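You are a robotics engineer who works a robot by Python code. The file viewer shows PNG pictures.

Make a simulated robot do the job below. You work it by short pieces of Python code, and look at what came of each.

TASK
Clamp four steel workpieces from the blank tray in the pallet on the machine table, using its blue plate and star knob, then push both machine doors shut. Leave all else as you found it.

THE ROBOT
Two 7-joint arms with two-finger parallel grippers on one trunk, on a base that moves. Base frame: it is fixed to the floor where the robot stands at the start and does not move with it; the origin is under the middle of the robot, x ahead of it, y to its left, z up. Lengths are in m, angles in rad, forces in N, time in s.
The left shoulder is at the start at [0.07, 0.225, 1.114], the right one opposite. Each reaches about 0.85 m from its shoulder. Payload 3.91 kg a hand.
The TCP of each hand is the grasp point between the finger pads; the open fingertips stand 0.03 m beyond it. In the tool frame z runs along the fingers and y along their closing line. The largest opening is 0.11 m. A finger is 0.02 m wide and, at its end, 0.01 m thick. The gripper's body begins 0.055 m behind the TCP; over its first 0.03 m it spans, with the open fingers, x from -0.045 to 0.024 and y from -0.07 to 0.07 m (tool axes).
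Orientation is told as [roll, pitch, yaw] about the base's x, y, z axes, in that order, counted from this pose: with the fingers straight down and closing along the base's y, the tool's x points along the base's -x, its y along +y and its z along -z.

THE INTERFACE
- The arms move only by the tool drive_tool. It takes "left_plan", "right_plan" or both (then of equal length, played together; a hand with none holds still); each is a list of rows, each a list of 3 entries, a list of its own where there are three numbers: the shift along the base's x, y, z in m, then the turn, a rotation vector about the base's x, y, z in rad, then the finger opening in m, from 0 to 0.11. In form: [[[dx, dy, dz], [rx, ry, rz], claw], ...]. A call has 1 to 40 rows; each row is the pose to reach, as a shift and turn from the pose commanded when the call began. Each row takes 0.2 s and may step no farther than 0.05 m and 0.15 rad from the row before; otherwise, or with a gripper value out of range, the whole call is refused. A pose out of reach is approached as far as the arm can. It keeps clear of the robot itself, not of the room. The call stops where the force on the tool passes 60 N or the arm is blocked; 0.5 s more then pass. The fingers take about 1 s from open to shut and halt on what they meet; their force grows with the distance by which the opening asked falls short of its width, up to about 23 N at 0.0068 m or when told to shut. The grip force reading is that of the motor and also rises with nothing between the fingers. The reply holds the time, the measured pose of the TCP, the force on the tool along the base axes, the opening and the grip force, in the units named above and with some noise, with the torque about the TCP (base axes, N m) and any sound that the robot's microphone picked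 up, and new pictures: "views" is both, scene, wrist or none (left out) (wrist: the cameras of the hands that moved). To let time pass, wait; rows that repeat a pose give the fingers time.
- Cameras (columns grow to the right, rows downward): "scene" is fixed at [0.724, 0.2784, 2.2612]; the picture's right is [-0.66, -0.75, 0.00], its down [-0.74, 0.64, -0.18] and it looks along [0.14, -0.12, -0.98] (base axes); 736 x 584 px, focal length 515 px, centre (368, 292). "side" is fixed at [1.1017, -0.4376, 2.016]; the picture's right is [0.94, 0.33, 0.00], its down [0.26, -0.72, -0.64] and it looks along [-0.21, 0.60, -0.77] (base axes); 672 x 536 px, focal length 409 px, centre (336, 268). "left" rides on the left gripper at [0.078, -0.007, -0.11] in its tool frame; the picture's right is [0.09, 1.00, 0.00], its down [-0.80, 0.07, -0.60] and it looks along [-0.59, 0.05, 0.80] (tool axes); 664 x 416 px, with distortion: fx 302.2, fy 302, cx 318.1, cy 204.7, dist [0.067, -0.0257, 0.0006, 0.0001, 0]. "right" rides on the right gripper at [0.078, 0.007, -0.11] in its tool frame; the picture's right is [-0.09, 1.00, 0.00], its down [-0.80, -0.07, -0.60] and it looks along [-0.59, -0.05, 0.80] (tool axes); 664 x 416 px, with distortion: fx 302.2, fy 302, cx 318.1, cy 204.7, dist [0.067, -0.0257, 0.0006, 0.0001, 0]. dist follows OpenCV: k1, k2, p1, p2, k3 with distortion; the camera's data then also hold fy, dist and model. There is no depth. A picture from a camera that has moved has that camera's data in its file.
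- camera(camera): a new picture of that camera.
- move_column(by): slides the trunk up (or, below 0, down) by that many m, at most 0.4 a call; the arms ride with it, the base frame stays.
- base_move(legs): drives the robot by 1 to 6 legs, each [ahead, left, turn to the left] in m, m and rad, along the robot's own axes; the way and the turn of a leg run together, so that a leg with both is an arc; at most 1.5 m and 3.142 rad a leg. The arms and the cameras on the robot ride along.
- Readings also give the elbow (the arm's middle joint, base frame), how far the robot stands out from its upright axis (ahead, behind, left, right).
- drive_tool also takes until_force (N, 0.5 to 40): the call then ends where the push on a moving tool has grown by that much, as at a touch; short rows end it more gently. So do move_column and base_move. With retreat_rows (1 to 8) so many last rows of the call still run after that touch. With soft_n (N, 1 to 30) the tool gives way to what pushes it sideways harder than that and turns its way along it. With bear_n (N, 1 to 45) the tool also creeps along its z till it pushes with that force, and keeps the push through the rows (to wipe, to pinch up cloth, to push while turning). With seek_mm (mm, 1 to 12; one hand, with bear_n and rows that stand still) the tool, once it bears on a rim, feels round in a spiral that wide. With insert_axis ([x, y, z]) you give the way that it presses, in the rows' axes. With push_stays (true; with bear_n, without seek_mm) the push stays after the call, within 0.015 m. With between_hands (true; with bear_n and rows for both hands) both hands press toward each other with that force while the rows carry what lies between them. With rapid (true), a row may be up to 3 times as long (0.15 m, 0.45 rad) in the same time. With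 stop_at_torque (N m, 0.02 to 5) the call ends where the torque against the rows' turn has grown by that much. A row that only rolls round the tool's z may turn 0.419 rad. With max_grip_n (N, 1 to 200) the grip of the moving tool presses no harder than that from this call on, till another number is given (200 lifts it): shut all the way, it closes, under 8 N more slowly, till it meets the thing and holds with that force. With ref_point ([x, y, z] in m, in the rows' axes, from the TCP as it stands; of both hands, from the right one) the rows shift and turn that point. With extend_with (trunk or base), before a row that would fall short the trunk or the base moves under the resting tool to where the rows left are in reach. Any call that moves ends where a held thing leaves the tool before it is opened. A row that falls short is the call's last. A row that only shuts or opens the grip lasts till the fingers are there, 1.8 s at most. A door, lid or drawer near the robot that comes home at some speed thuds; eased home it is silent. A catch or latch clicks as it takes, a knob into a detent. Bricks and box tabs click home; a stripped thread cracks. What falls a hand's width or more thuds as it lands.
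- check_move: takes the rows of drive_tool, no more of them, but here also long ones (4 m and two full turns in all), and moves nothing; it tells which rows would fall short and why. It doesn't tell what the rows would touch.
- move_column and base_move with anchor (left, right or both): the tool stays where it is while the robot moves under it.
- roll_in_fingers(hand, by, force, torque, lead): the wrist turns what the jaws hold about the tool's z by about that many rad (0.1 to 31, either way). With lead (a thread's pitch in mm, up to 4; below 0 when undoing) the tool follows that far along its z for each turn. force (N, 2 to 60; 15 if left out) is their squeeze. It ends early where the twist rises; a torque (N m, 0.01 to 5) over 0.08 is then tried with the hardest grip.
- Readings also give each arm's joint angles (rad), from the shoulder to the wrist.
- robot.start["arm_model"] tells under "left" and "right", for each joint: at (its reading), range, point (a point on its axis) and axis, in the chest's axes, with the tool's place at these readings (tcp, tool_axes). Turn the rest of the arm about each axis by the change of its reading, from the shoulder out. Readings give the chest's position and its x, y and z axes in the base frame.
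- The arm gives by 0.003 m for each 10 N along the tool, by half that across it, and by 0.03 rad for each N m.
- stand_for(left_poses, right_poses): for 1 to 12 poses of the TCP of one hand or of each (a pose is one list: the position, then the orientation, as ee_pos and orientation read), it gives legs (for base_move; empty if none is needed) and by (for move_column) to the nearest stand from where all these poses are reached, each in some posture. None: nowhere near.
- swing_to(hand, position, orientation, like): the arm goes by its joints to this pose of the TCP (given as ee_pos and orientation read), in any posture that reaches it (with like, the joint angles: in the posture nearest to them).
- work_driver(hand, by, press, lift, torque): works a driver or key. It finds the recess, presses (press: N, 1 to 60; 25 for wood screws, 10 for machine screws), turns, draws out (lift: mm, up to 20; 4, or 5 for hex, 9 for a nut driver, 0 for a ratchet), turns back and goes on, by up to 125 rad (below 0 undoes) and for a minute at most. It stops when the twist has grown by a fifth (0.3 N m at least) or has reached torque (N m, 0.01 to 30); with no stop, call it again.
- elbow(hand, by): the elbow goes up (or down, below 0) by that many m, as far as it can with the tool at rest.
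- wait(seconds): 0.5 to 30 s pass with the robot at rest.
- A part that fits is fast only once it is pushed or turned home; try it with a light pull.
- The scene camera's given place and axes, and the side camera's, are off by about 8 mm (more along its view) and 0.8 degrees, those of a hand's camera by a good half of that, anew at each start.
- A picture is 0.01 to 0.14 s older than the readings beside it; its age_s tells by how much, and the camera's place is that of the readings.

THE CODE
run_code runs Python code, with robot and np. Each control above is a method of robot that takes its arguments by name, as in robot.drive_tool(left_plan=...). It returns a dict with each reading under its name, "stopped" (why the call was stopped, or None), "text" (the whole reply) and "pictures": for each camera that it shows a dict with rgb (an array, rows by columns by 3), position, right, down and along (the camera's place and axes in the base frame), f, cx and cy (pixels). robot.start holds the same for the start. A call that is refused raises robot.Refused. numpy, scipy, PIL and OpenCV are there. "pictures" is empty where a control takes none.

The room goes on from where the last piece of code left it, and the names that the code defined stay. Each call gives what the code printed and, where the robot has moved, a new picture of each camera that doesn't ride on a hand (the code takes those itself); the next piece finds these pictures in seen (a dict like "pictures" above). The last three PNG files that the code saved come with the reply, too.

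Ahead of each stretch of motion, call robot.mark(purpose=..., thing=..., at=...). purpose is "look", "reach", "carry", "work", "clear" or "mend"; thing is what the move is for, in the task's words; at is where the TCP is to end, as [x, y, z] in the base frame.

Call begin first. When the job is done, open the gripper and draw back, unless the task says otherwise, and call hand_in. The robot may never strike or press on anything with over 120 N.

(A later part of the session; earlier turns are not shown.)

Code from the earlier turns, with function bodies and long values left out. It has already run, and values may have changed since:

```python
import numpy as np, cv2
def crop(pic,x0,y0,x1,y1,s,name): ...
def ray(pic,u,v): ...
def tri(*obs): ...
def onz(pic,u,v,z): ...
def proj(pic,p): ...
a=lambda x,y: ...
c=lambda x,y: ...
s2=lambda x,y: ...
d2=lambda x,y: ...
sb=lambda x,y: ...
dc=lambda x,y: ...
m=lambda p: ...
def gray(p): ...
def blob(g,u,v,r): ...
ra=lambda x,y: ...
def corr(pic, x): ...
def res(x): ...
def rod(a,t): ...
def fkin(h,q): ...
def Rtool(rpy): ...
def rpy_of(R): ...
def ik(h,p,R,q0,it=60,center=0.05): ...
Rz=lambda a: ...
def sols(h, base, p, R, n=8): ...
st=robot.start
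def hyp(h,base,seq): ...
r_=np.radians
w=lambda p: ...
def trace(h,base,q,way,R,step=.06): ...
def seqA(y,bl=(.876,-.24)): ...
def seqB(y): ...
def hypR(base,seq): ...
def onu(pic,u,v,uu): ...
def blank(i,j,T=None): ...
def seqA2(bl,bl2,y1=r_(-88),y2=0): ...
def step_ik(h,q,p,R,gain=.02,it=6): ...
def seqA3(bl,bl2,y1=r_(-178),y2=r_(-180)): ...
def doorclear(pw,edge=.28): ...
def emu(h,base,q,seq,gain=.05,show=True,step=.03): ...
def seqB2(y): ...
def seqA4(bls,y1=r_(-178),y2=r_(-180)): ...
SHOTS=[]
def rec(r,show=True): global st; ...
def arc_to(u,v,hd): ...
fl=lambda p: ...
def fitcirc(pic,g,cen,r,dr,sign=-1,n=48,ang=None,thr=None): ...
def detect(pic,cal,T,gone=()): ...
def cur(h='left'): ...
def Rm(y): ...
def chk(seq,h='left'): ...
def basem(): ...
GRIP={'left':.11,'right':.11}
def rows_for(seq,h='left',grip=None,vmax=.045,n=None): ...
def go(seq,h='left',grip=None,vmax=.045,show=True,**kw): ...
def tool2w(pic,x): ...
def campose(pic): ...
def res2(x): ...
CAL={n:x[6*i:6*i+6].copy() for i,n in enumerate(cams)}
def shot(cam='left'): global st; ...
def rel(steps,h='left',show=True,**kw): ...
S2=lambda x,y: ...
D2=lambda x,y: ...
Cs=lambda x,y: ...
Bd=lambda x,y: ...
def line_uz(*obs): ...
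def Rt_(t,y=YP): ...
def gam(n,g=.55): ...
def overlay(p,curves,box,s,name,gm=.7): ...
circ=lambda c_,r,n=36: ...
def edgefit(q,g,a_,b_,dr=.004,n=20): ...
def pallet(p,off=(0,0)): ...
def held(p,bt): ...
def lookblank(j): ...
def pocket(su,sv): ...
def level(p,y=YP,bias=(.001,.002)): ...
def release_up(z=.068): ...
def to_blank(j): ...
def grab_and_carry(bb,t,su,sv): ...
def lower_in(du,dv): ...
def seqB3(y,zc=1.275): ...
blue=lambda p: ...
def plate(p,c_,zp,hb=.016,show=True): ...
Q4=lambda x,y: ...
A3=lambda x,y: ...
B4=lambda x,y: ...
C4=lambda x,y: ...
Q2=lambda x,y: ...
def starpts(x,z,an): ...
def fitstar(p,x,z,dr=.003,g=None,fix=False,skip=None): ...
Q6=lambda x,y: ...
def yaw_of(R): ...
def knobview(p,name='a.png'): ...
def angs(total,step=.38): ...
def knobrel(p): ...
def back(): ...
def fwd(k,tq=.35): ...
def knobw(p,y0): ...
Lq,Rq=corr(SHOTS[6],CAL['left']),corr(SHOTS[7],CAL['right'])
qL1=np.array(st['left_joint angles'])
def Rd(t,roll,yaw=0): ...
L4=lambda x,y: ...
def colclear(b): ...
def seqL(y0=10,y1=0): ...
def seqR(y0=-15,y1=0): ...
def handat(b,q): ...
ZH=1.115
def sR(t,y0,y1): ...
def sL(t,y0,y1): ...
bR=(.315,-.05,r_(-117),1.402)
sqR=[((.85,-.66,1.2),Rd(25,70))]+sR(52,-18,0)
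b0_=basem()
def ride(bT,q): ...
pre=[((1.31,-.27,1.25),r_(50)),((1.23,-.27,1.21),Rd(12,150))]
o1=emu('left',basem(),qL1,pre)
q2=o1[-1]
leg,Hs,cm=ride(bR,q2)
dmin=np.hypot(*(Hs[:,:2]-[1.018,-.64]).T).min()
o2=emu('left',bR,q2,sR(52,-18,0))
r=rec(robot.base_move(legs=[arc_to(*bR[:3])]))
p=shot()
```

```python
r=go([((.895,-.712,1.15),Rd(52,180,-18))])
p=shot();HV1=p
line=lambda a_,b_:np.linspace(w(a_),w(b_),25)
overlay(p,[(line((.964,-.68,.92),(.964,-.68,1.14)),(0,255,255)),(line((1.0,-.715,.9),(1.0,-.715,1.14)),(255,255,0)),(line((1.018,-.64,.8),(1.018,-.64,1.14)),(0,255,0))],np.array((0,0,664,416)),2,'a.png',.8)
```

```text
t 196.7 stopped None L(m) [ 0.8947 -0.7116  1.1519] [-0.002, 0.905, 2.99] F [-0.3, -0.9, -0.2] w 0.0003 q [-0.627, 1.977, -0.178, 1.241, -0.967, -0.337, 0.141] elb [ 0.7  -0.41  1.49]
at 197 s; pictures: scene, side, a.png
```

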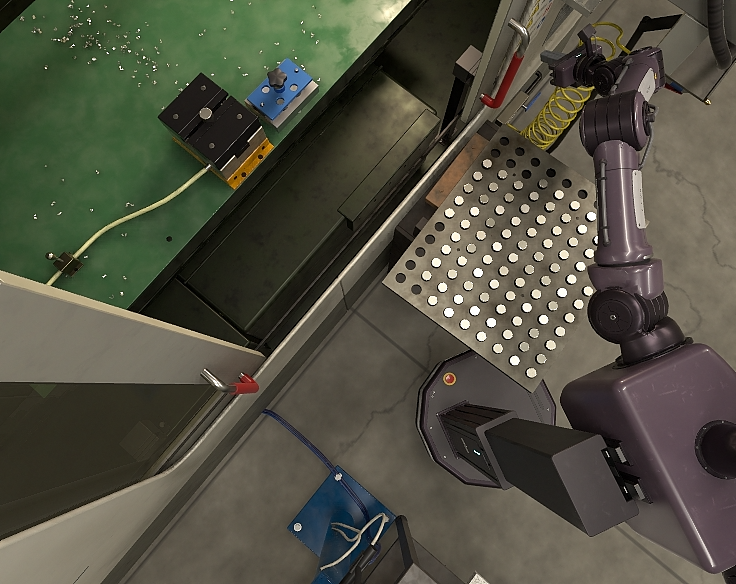

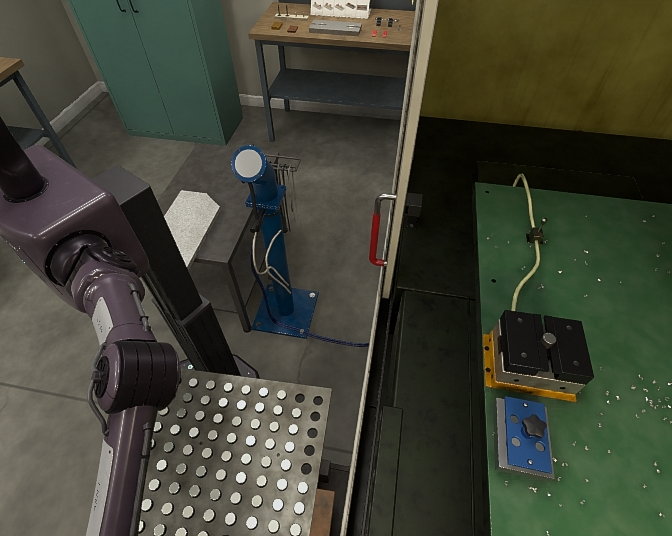

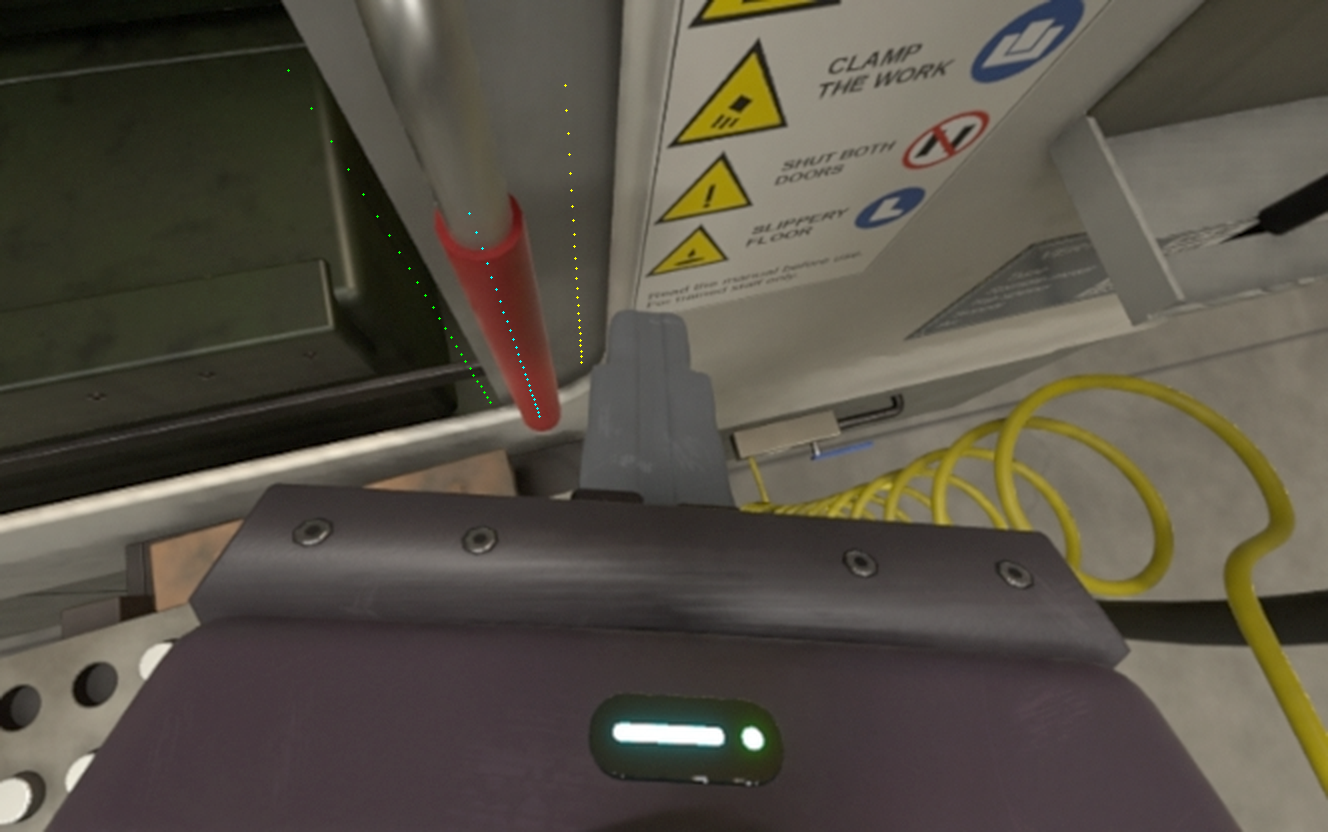

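```python
q=corr(HV1,CAL['left']);print(m(tri(S2(1036,112),(Lq,591,199),(q,239,113))[0]))
r=go([((.957,-.716,ZH),Rd(52,180,-18))],vmax=.028);assert not r['stopped'] and np.linalg.norm(r['left_force'])<6
robot.mark(purpose='work',thing='right machine door',at=fl(w((.96,-.25,ZH))))
def slide(d,dyaw,vmax=.026):
    L=np.linalg.norm(d);n=10
    pr=lambda n:np.minimum(1,np.minimum((np.arange(n)+1)/6,(n-np.arange(n))/6))
    while pr(n).sum()*vmax<L: n+=1
    f=np.cumsum(pr(n))/pr(n).sum()
    return rel([(np.array(d)*k,None,(0,0,dyaw*k)) for k in f])
r=slide(np.array([.961,-.285,ZH])-m(cur()[0]),r_(18));print(r.get('heard'),r['left_moment'])
p=shot();crop(p,0,0,664,416,2,'a.png')
```

```text
[ 0.9681 -0.6809  1.129 ]
t 198.2 stopped None L(m) [ 0.9578 -0.7158  1.1124] [0.001, 0.913, 2.982] F [1.0, -0.6, 0.4] w 0.0003 q [-0.929, 1.909, -0.045, 1.0, -0.775, -0.253, 0.047] elb [ 0.7  -0.42  1.45]
t 203.1 stopped None L(m) [ 0.9627 -0.2916  1.1134] [0.014, 0.91, -2.984] F [2.2, -12.1, -1.1] w 0.0003 q [-0.244, 2.231, -1.646, 2.1, -0.147, -0.672, 0.597] elb [ 0.7  -0.36  1.57]
None [0.13, 0.04, -0.06]
at 203 s; pictures: scene, side, a.png
```

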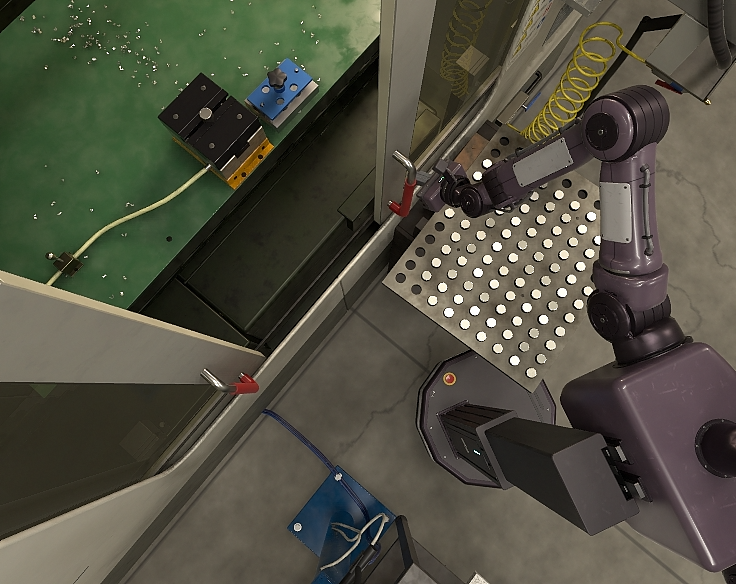

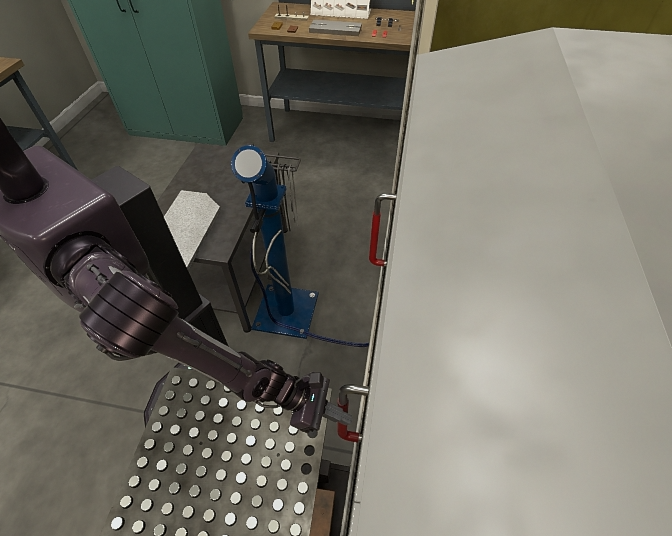

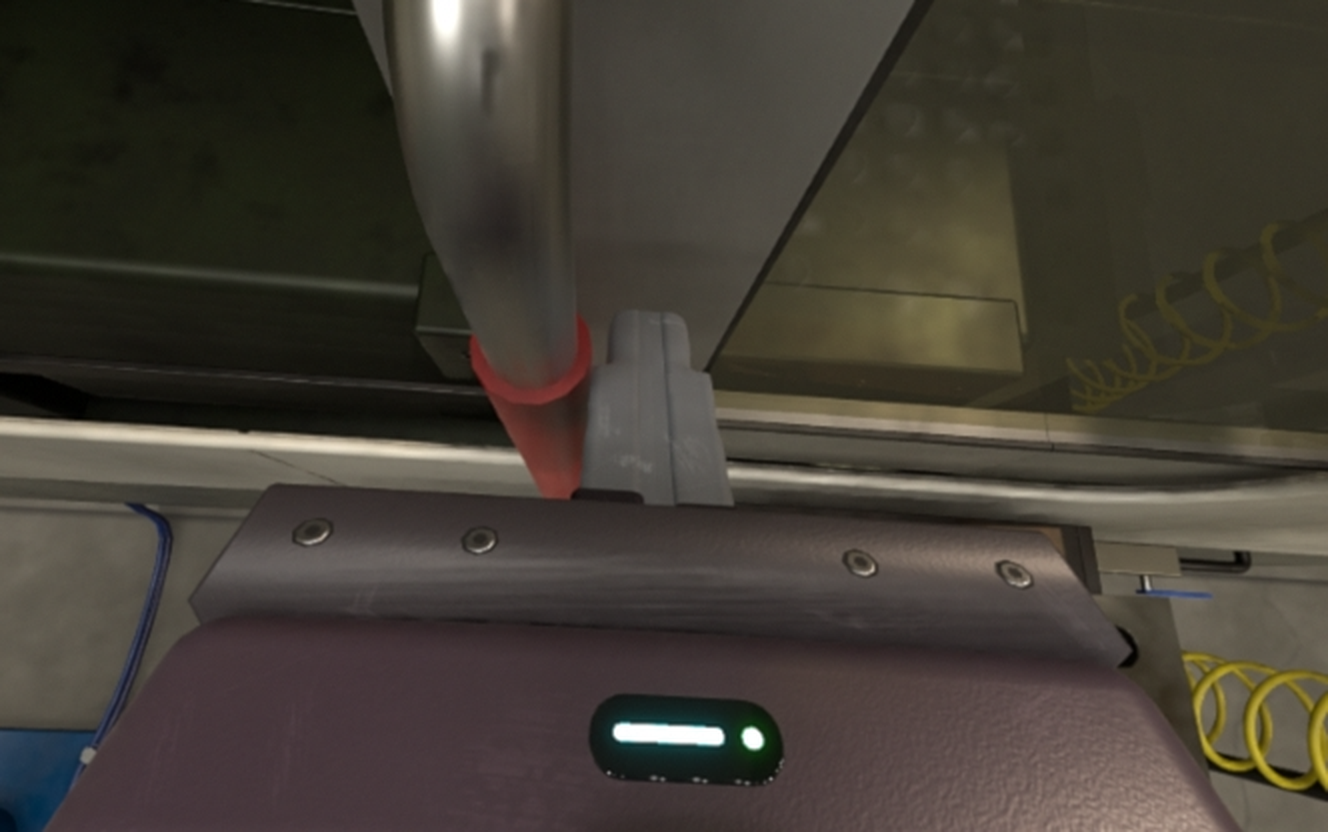

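```python
print('left wall',onu(*S2(150,1010),1.0),onu(*S2(10,1078),1.0),'seam',onu(*S2(682,559),1.0))
q=corr(HV1,CAL['left']);print('right wall',onu(q,311,50,1.005))
q=corr(SHOTS[-1],CAL['left']);print('edge',onu(q,183,20,1.018),'seam',onu(q,124,216,1.005))
for yw in (0,15):
    sq=[((.961,-.18,ZH),Rd(52,180,yw/2)),((.961,-.07,ZH),Rd(52,180,yw)),((.88,-.11,1.15),Rd(52,180,yw))]
    print(chk(sq));o_=emu('left',basem(),st['left_joint angles'],sq);print(o_[:3])
```

```text
left wall [1.     0.6086 1.362 ] [1.     0.6236 1.5111] seam [ 1.     -0.0265  0.8152]
right wall [ 1.005  -0.7348  1.1242]
edge [ 1.018  -0.2319  1.1551] seam [ 1.005  -0.0552  0.8427]
every row is in reach
[ 0.961 -0.18   1.115] [-0.37  2.05 -1.96  2.12  0.38 -0.82  0.42] err 0.000 sv 0.065 elbow [ 0.72 -0.37  1.52] j5 [ 0.8 -0.2  1.3]
[ 0.961 -0.07   1.115] [-0.54  1.65 -2.21  1.97  0.97 -0.98  0.27] err 0.000 sv 0.062 elbow [ 0.77 -0.35  1.42] j5 [ 0.82 -0.09  1.31]
[ 0.88 -0.11  1.15] [-0.6   1.78 -2.19  2.31  1.33 -1.   -0.18] err 0.000 sv 0.036 elbow [ 0.75 -0.36  1.45] j5 [ 0.74 -0.1   1.34]
(0.13, 0.0, 0.036)
every row is in reach
[ 0.961 -0.18   1.115] [-0.3   2.11 -1.89  2.13  0.08 -0.74  0.63] err 0.000 sv 0.071 elbow [ 0.72 -0.37  1.54] j5 [ 0.8  -0.23  1.3 ]
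[ 0.961 -0.07   1.115] [-0.37  1.87 -2.14  2.05  0.37 -0.79  0.69] err 0.000 sv 0.072 elbow [ 0.75 -0.36  1.47] j5 [ 0.81 -0.15  1.3 ]
[ 0.88 -0.11  1.15] [-0.41  2.14 -2.02  2.4   0.32 -0.88  0.58] err 0.000 sv 0.043 elbow [ 0.71 -0.38  1.54] j5 [ 0.74 -0.18  1.33]
(0.12, 0.0, 0.043)
at 203 s; pictures: scene, side
```

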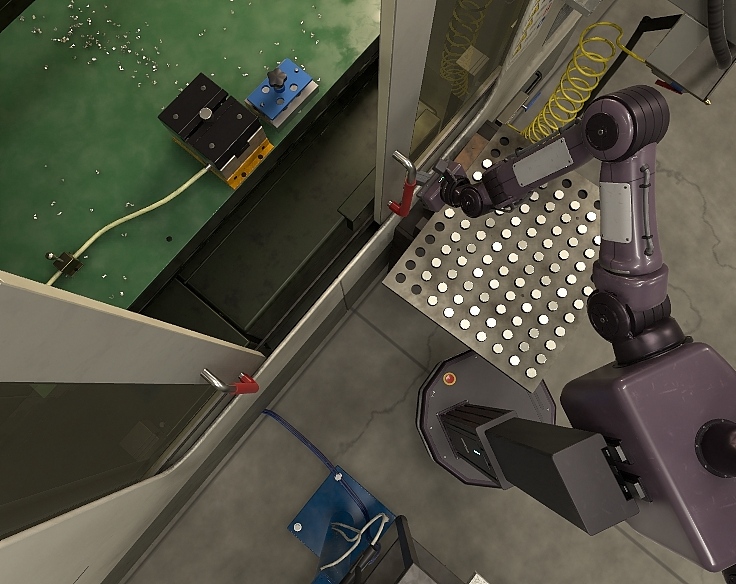

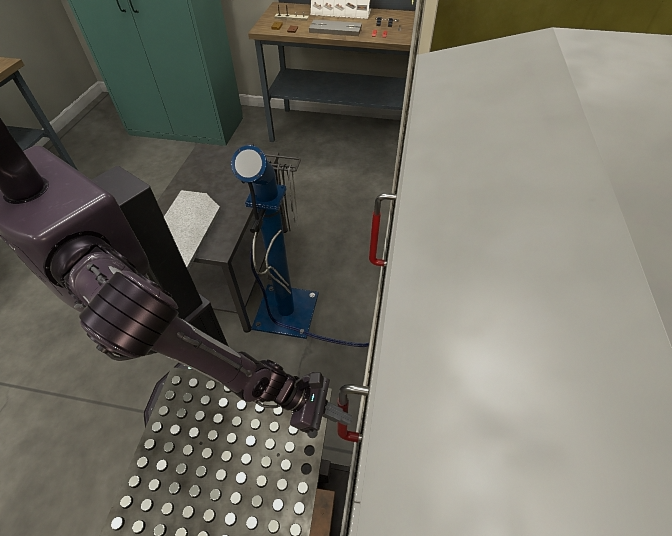

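```python
r=slide(np.array([0,.145,0]),r_(4));print(r.get('heard'),r['left_moment'])
if not r['stopped'] and abs(r['left_force'][1])<20:
    r=rel([((0,.004*k,0),) for k in range(1,21)],until_force=14);print(r.get('heard'),r['left_moment'])
p=shot();crop(p,0,0,664,416,2,'a.png')
```

```text
t 205.8 stopped None L(m) [ 0.9634 -0.1468  1.1149] [0.01, 0.907, -2.915] F [6.4, -12.1, -0.8] w 0.0003 q [-0.382, 1.983, -2.039, 2.094, 0.457, -0.833, 0.454] elb [ 0.73 -0.37  1.5 ]
None [0.08, 0.09, -0.12]
t 208.7 stopped stopped in row 12 (left hand): the force on the tool changed by as much as was asked; the commanded pose now lies on the row's line, as far along as the tool got L(m) [ 0.9637 -0.1114  1.1138] [0.021, 0.909, -2.906] F [1.8, -8.1, -1.3] w 0.0003 q [-0.431, 1.862, -2.128, 2.054, 0.651, -0.883, 0.407] elb [ 0.74 -0.36  1.47]
click [0.02, -0.01, -0.06]
at 209 s; pictures: scene, side, a.png
```

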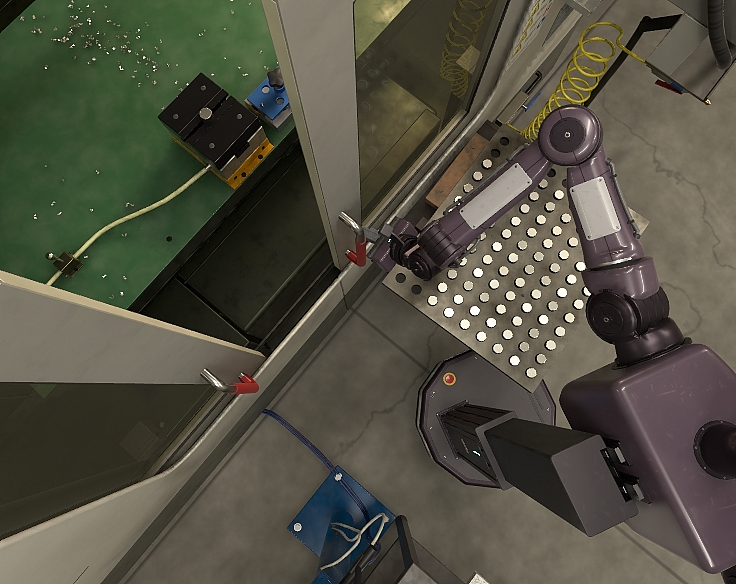

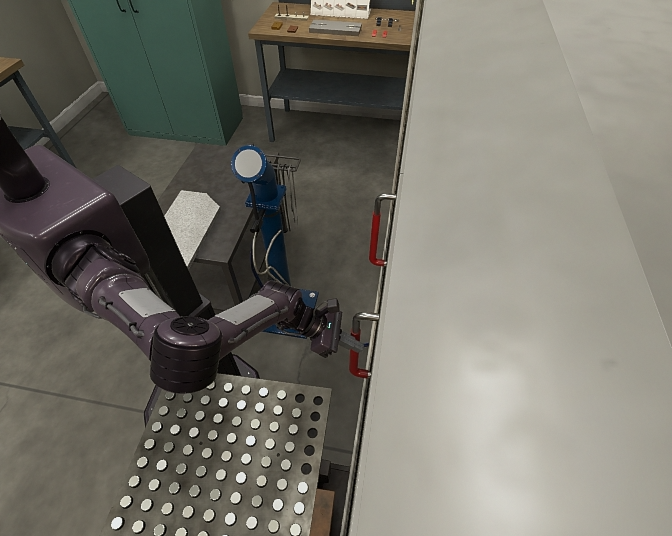

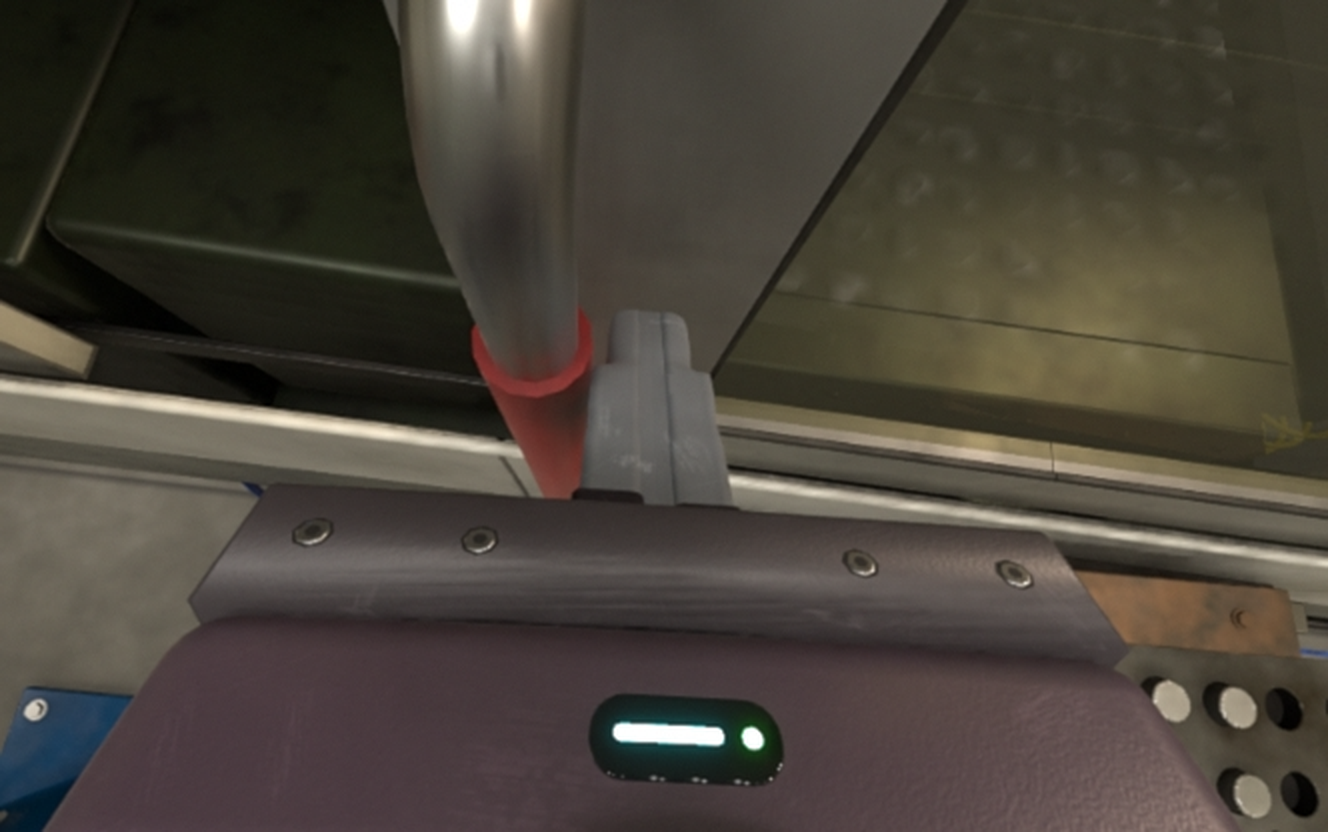

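```python
ret=[((.885,-.125,1.15),Rd(52,180,0))]
o_=emu('left',basem(),st['left_joint angles'],ret);qE=o_[-1]
def sL(t,y0,y1): return [((.885,.375,1.15),Rd(t,180,y0)),((.962,.381,ZH),Rd(t,180,y0)),((.962,.02,ZH),Rd(t,180,y1)),((.87,.06,1.16),Rd(t,180,y1))]
for u_,v_ in((.325,-.048),(.3,.0),(.3,.06),(.25,.06),(.25,0)):
  for hd in(-85,-75,-65,-55):
        b=(u_,v_,r_(hd),1.402);leg,Hs,cm=ride(b,qE)
        print('L',u_,v_,hd,round(cm,2),Hs[-1],Hs[:,0].max(),[emu('left',b,qE,sL(52,y0,y1),show=False,step=.04)[:3] for y0,y1 in((5,-5),(18,0))])
```

```text
[ 0.885 -0.125  1.15 ] [-0.55  1.9  -2.15  2.33  1.12 -0.98 -0.06] err 0.000 sv 0.038 elbow [ 0.74 -0.37  1.48] j5 [ 0.74 -0.12  1.34]
L 0.325 -0.048 -85 0.07 [0.84 0.18 1.15] 0.89 [(-0.0, 0.034, 0.044), (-0.0, 0.003, 0.045)]
L 0.325 -0.048 -75 0.07 [0.79 0.26 1.15] 0.89 [(-0.0, 0.043, 0.044), (-0.0, 0.005, 0.043)]
L 0.325 -0.048 -65 0.07 [0.73 0.34 1.15] 0.89 [(-0.0, 0.022, 0.043), (-0.0, 0.014, 0.034)]
L 0.325 -0.048 -55 0.07 [0.65 0.4  1.15] 0.89 [(-0.0, 0.017, 0.032), (-0.0, 0.025, 0.027)]
L 0.3 0.0 -85 0.07 [0.81 0.22 1.15] 0.89 [(-0.0, 0.032, 0.046), (0.02, 0.0, 0.043)]
L 0.3 0.0 -75 0.07 [0.77 0.31 1.15] 0.89 [(-0.0, 0.031, 0.043), (-0.0, 0.003, 0.029)]
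L 0.3 0.0 -65 0.07 [0.7  0.39 1.15] 0.89 [(-0.0, 0.01, 0.031), (-0.0, 0.018, 0.03)]
L 0.3 0.0 -55 0.07 [0.63 0.45 1.15] 0.89 [(-0.0, 0.013, 0.033), (-0.0, 0.011, 0.028)]
L 0.3 0.06 -85 0.07 [0.81 0.28 1.15] 0.89 [(-0.0, 0.036, 0.034), (-0.0, 0.008, 0.024)]
L 0.3 0.06 -75 0.07 [0.77 0.37 1.15] 0.89 [(-0.0, 0.017, 0.027), (-0.0, 0.023, 0.03)]
L 0.3 0.06 -65 0.07 [0.7  0.45 1.15] 0.89 [(-0.0, 0.019, 0.029), (-0.0, 0.012, 0.022)]
L 0.3 0.06 -55 0.07 [0.63 0.51 1.15] 0.89 [(0.0, 0.0, 0.026), (0.04, 0.0, 0.023)]
L 0.25 0.06 -85 0.07 [0.76 0.28 1.15] 0.89 [(-0.0, 0.008, 0.047), (0.1, 0.0, 0.045)]
L 0.25 0.06 -75 0.07 [0.72 0.37 1.15] 0.89 [(0.04, 0.0, 0.044), (0.03, 0.0, 0.042)]
L 0.25 0.06 -65 0.07 [0.65 0.45 1.15] 0.89 [(0.08, 0.0, 0.041), (0.09, 0.0, 0.041)]
L 0.25 0.06 -55 0.07 [0.58 0.51 1.15] 0.89 [(0.14, 0.0, 0.038), (0.15, 0.0, 0.038)]
L 0.25 0 -85 0.07 [0.76 0.22 1.15] 0.89 [(-0.0, 0.005, 0.048), (0.19, 0.0, 0.049)]
L 0.25 0 -75 0.07 [0.72 0.31 1.15] 0.89 [(-0.0, 0.005, 0.046), (0.09, 0.0, 0.048)]
L 0.25 0 -65 0.07 [0.65 0.39 1.15] 0.89 [(0.05, 0.0, 0.044), (0.04, 0.0, 0.045)]
L 0.25 0 -55 0.07 [0.58 0.45 1.15] 0.89 [(0.1, 0.0, 0.04), (0.11, 0.0, 0.04)]
at 209 s; pictures: none, as the robot has not moved
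```

```python
robot.mark(purpose='clear',thing='right machine door',at=fl(w(ret[0][0])))
c0=m(cur()[0])
r=go([(c0+[-.015,-.009,.005],Rd(52,180,3))]+ret,vmax=.035)
robot.mark(purpose='reach',thing='left machine door',at=fl(w((.962,.381,ZH))))
r=rec(robot.base_move(legs=[arc_to(.25,.02,r_(-83))]));print(basem());assert not r['stopped']
t=chk(sL(52,18,0));print(t);assert t.startswith('every')
r=go([((.895,.372,1.15),Rd(52,180,18))])
p=shot();HV2=p
overlay(p,[(line((.9676,.34,.92),(.9676,.34,1.135)),(0,255,255)),(line((1.02,.277,.8),(1.02,.277,1.14)),(0,255,0))],np.array((0,0,664,416)),2,'a.png',.8)
```

```text
t 210.2 stopped None L(m) [ 0.885  -0.1213  1.1521] [-0.02, 0.908, -2.989] F [-0.3, -0.5, -0.2] w 0.0003 q [-0.546, 1.916, -2.157, 2.34, 1.094, -0.967, -0.038] elb [ 0.73 -0.37  1.48]
t 212.8 stopped None L(m) [0.7559 0.2653 1.153 ] [-0.023, 0.907, -2.391] F [-0.7, -0.2, 0.1] w 0.0003 q [-0.546, 1.915, -2.159, 2.34, 1.094, -0.967, -0.038] elb [ 0.77 -0.03  1.48]
(np.float64(0.25266130223849426), np.float64(0.015706251976466), np.float64(-1.4545702911834784), np.float64(1.4022))
every row is in reach
t 214.5 stopped None L(m) [0.8956 0.3712 1.1479] [0.005, 0.908, -2.668] F [0.7, -0.6, 1.1] w 0.0003 q [-0.684, 1.548, -2.271, 1.587, 1.18, -0.915, 0.264] elb [0.78 0.03 1.39]
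at 214 s; pictures: scene, side, a.png
```

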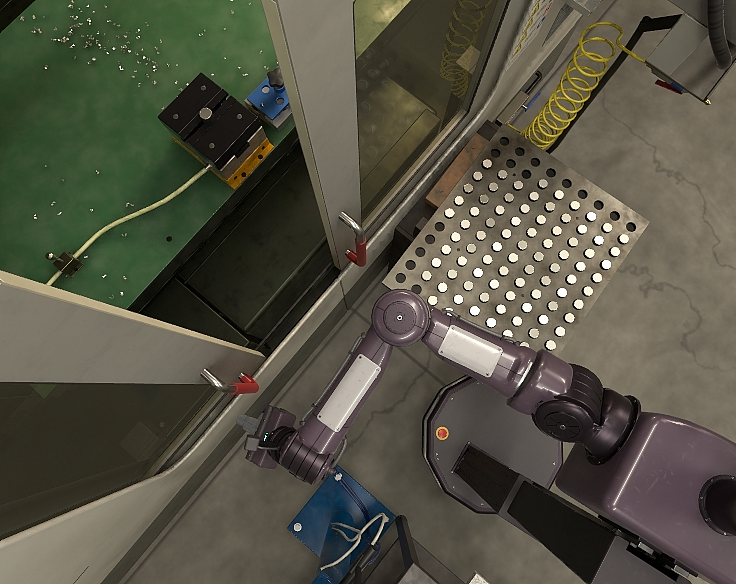

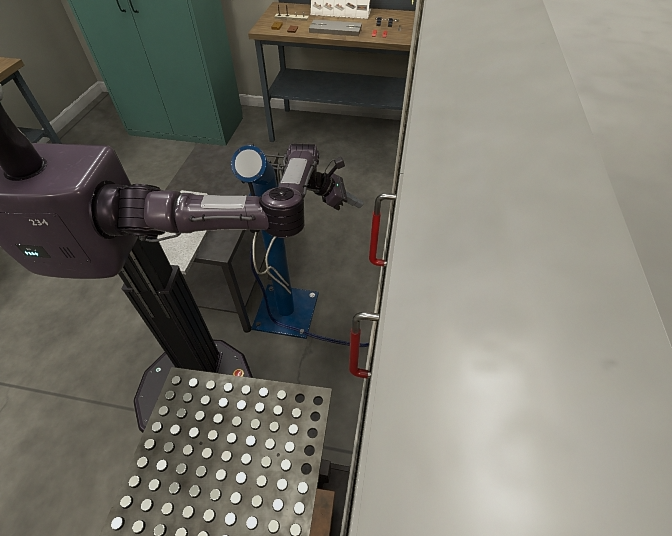

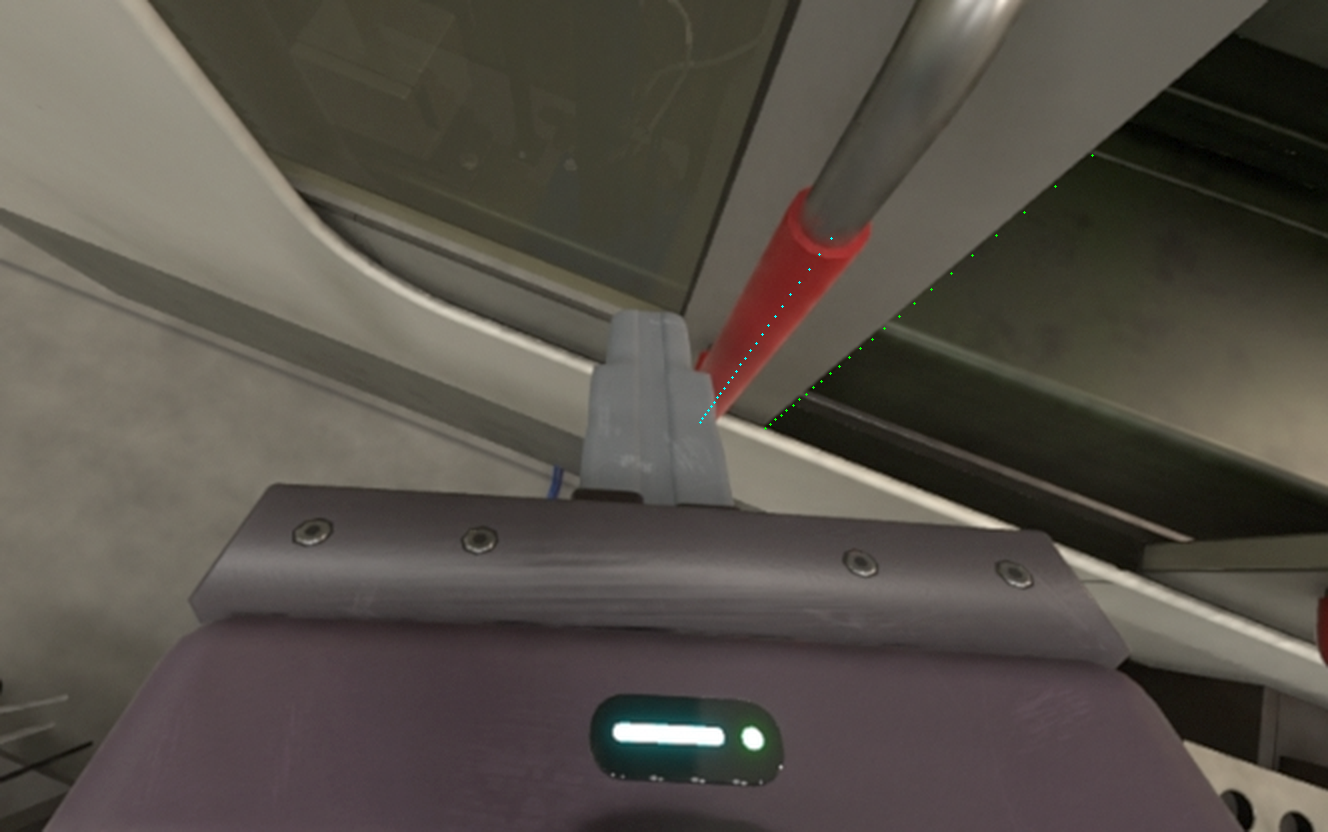

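```python
r=go([((.964,.378,ZH),Rd(52,180,18))],vmax=.028);assert not r['stopped'] and np.linalg.norm(r['left_force'])<6
robot.mark(purpose='work',thing='left machine door',at=fl(w((.963,.04,ZH))))
r=slide(np.array([.963,.062,ZH])-m(cur()[0]),r_(-18));print(r.get('heard'),r['left_moment'])
if not r['stopped'] and abs(r['left_force'][1])<22:
    r=rel([((0,-.004*k,0),) for k in range(1,16)],until_force=16);print(r.get('heard'),r['left_moment'])
p=shot();crop(p,0,0,664,416,2,'a.png')
```

```text
t 215.8 stopped None L(m) [0.9621 0.378  1.1156] [0.005, 0.906, -2.662] F [-1.0, -0.9, 1.0] w 0.0003 q [-0.63, 1.545, -2.196, 1.379, 0.846, -0.794, 0.536] elb [0.78 0.03 1.39]
t 219.8 stopped None L(m) [0.9615 0.0703 1.116 ] [-0.009, 0.904, -2.974] F [-5.0, 13.0, 0.5] w 0.0003 q [-0.515, 2.225, -1.576, 2.032, 0.532, -0.737, -0.017] elb [ 0.74 -0.08  1.55]
None [-0.12, -0.06, 0.08]
t 222.2 stopped stopped in row 10 (left hand): the force on the tool changed by as much as was asked; the commanded pose now lies on the row's line, as far along as the tool got L(m) [0.9619 0.0451 1.1172] [-0.021, 0.905, -2.981] F [-2.3, 7.5, 1.6] w 0.0003 q [-0.48, 2.267, -1.503, 2.058, 0.401, -0.735, 0.026] elb [ 0.73 -0.08  1.56]
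click [-0.07, -0.05, 0.03]
at 222 s; pictures: scene, side, a.png
```

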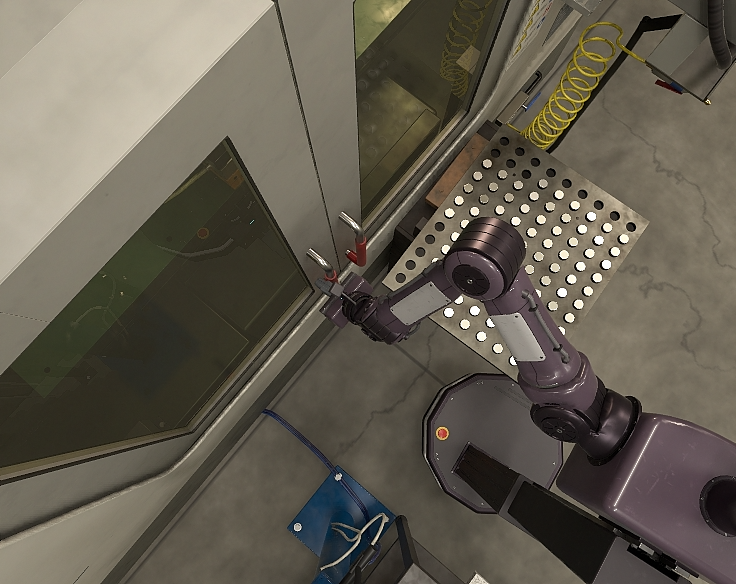

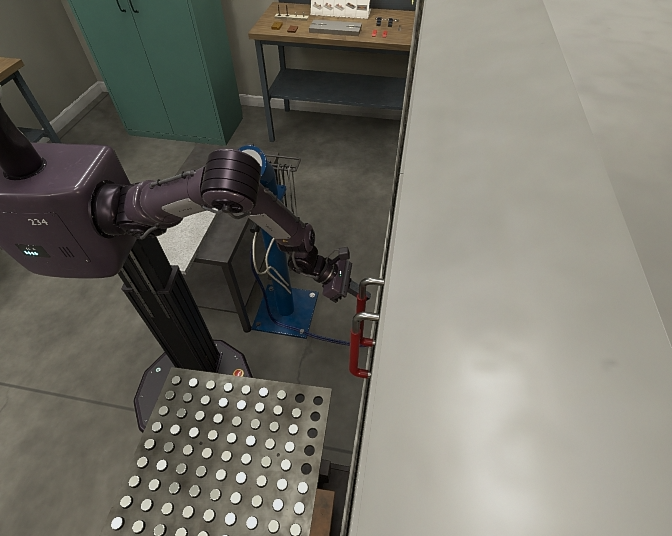

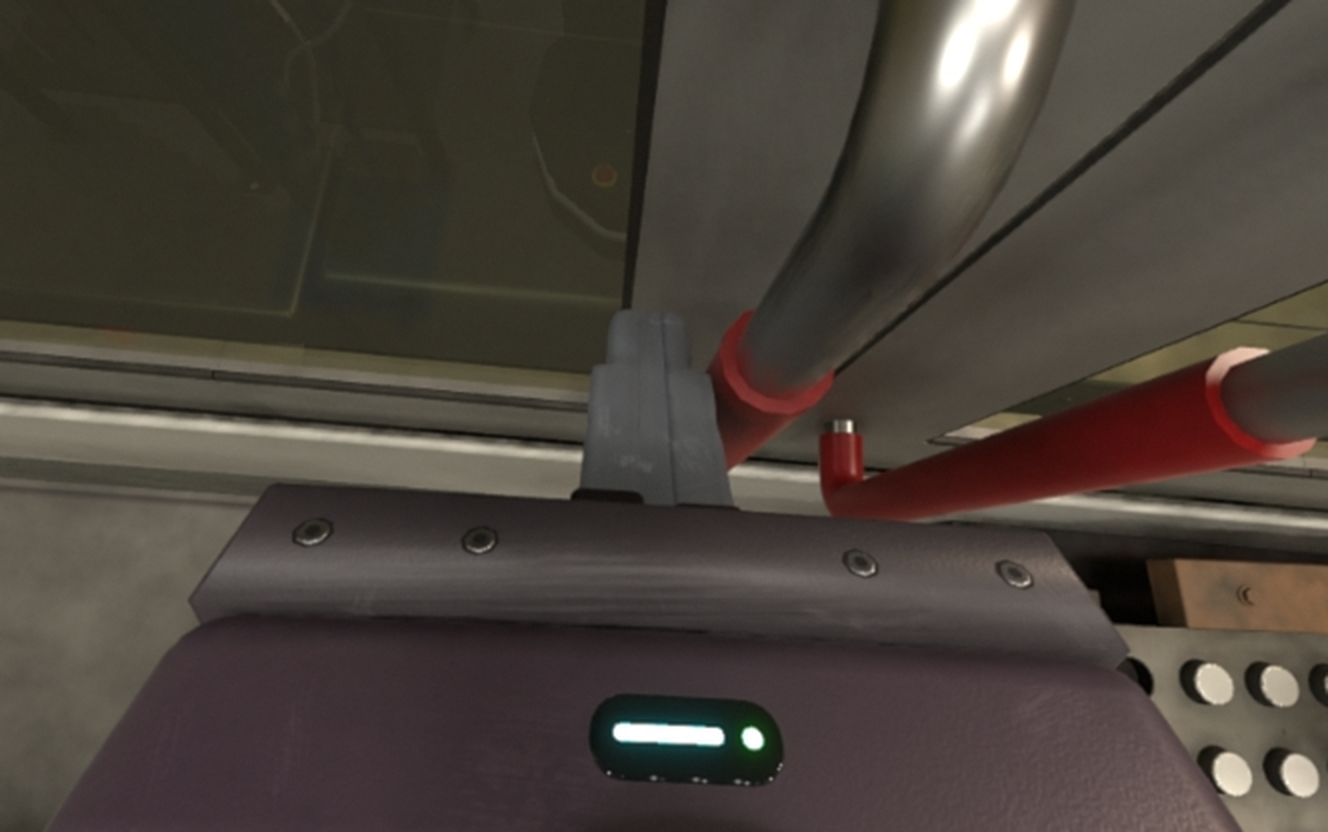

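```python
end=((.83,.12,1.15),Rd(35,180,0))
robot.mark(purpose='clear',thing='left machine door',at=fl(w(end[0])))
c0=m(cur()[0]);sq=[(c0+[-.02,.014,.005],Rd(52,180,0)),end];t=chk(sq);print(t);assert t.startswith('every')
rows=rows_for(sq,vmax=.035)
for k,row in enumerate(rows): row[2]=0. if k<3 else .11
GRIP['left']=.11;r=rec(robot.drive_tool(left_plan=rows))
p=shot();crop(p,0,0,664,416,2,'a.png');s_=shot('scene');crop(s_,250,100,420,330,4,'b.png');crop(s_,360,100,680,410,3,'c.png')
```

```text
every row is in reach
t 224.6 stopped None L(m) [0.8328 0.1161 1.1465] [0.018, 0.611, -2.983] F [-0.7, -0.7, -0.4] w 0.1101 q [-0.654, 2.238, -1.937, 2.292, 1.148, -0.445, -0.365] elb [ 0.74 -0.09  1.54]
at 225 s; pictures: scene, side, a.png, b.png, c.png
```

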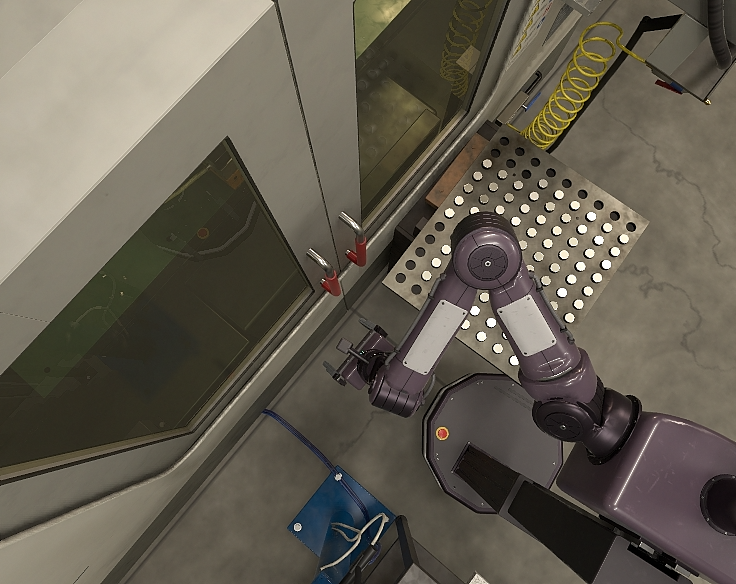

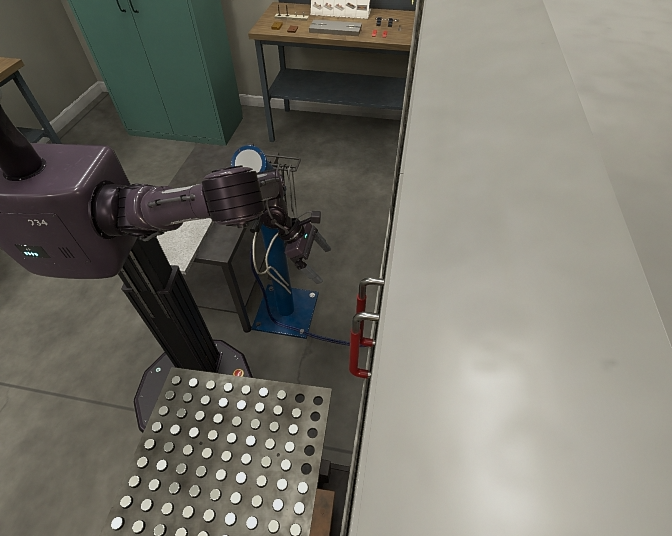

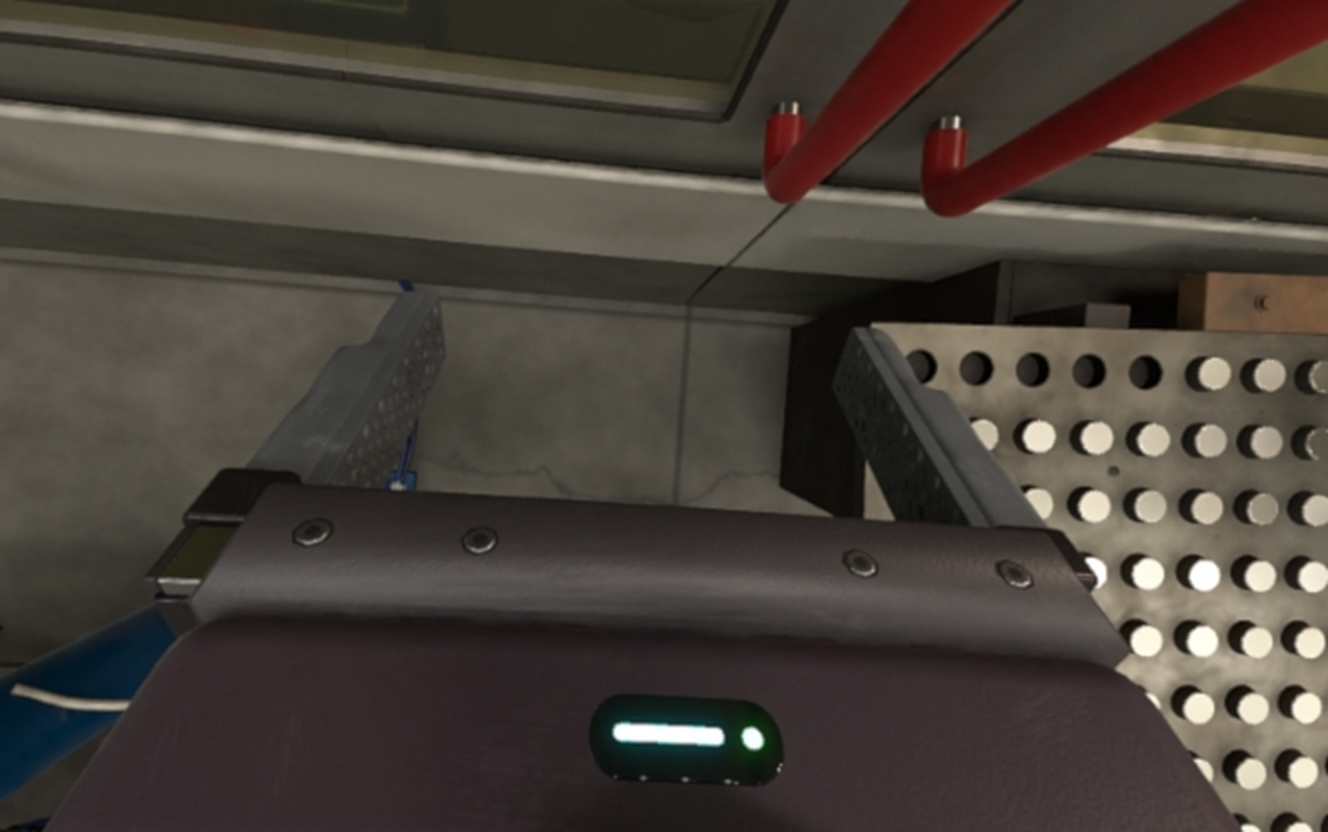

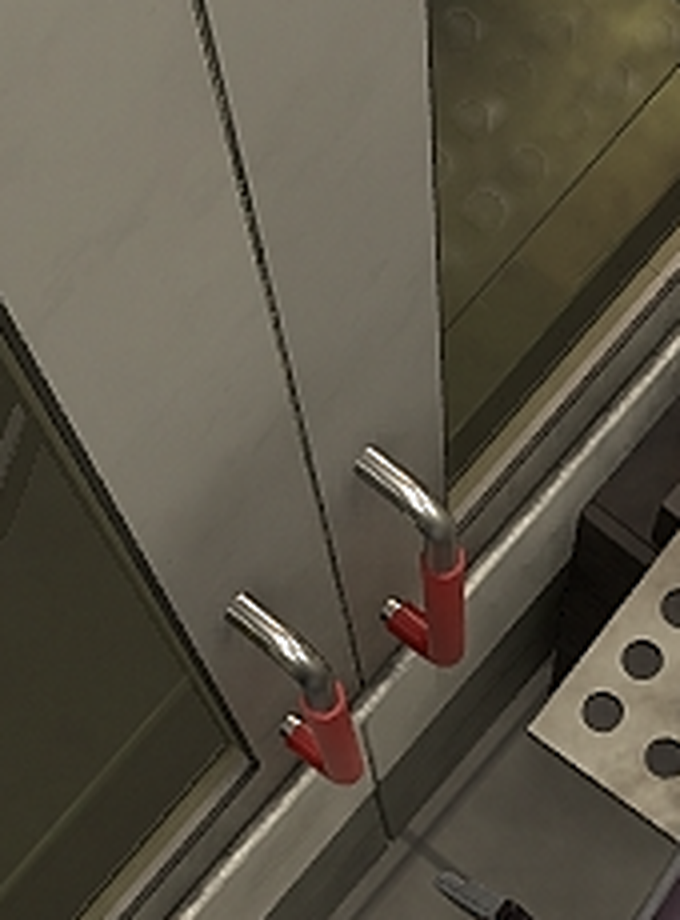

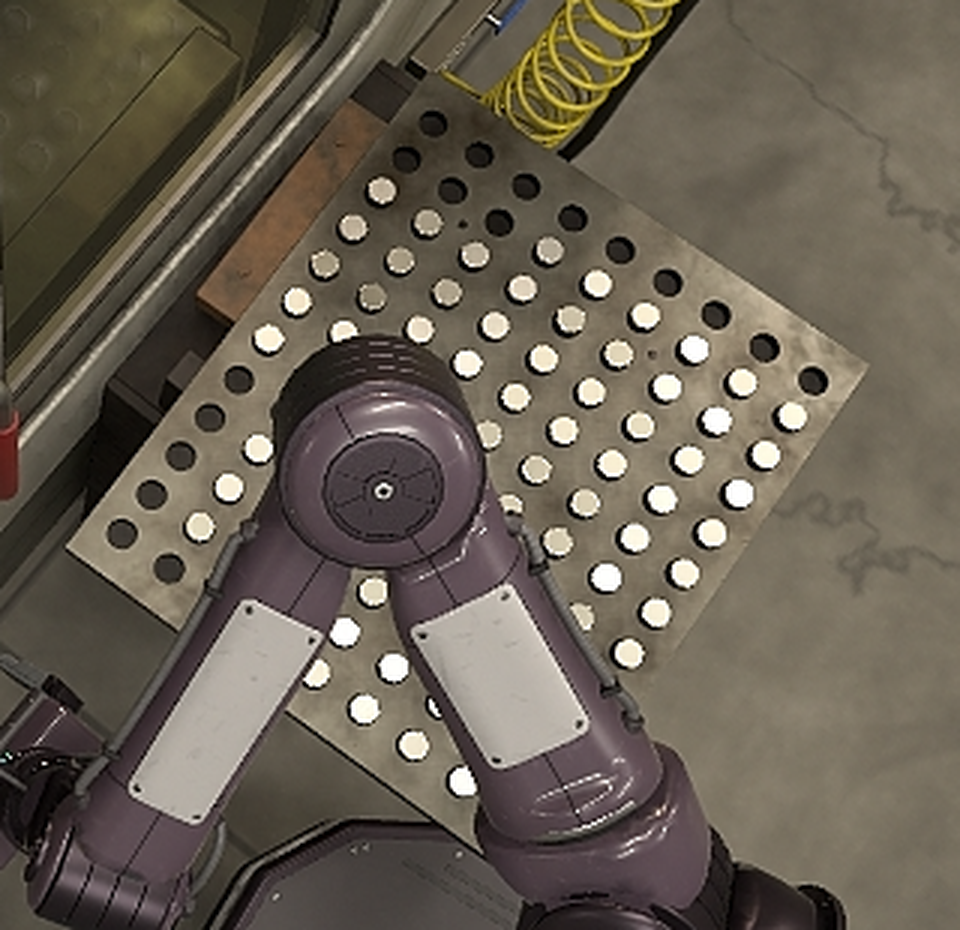

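Request:
hand_in()

```text
Handed in.
```

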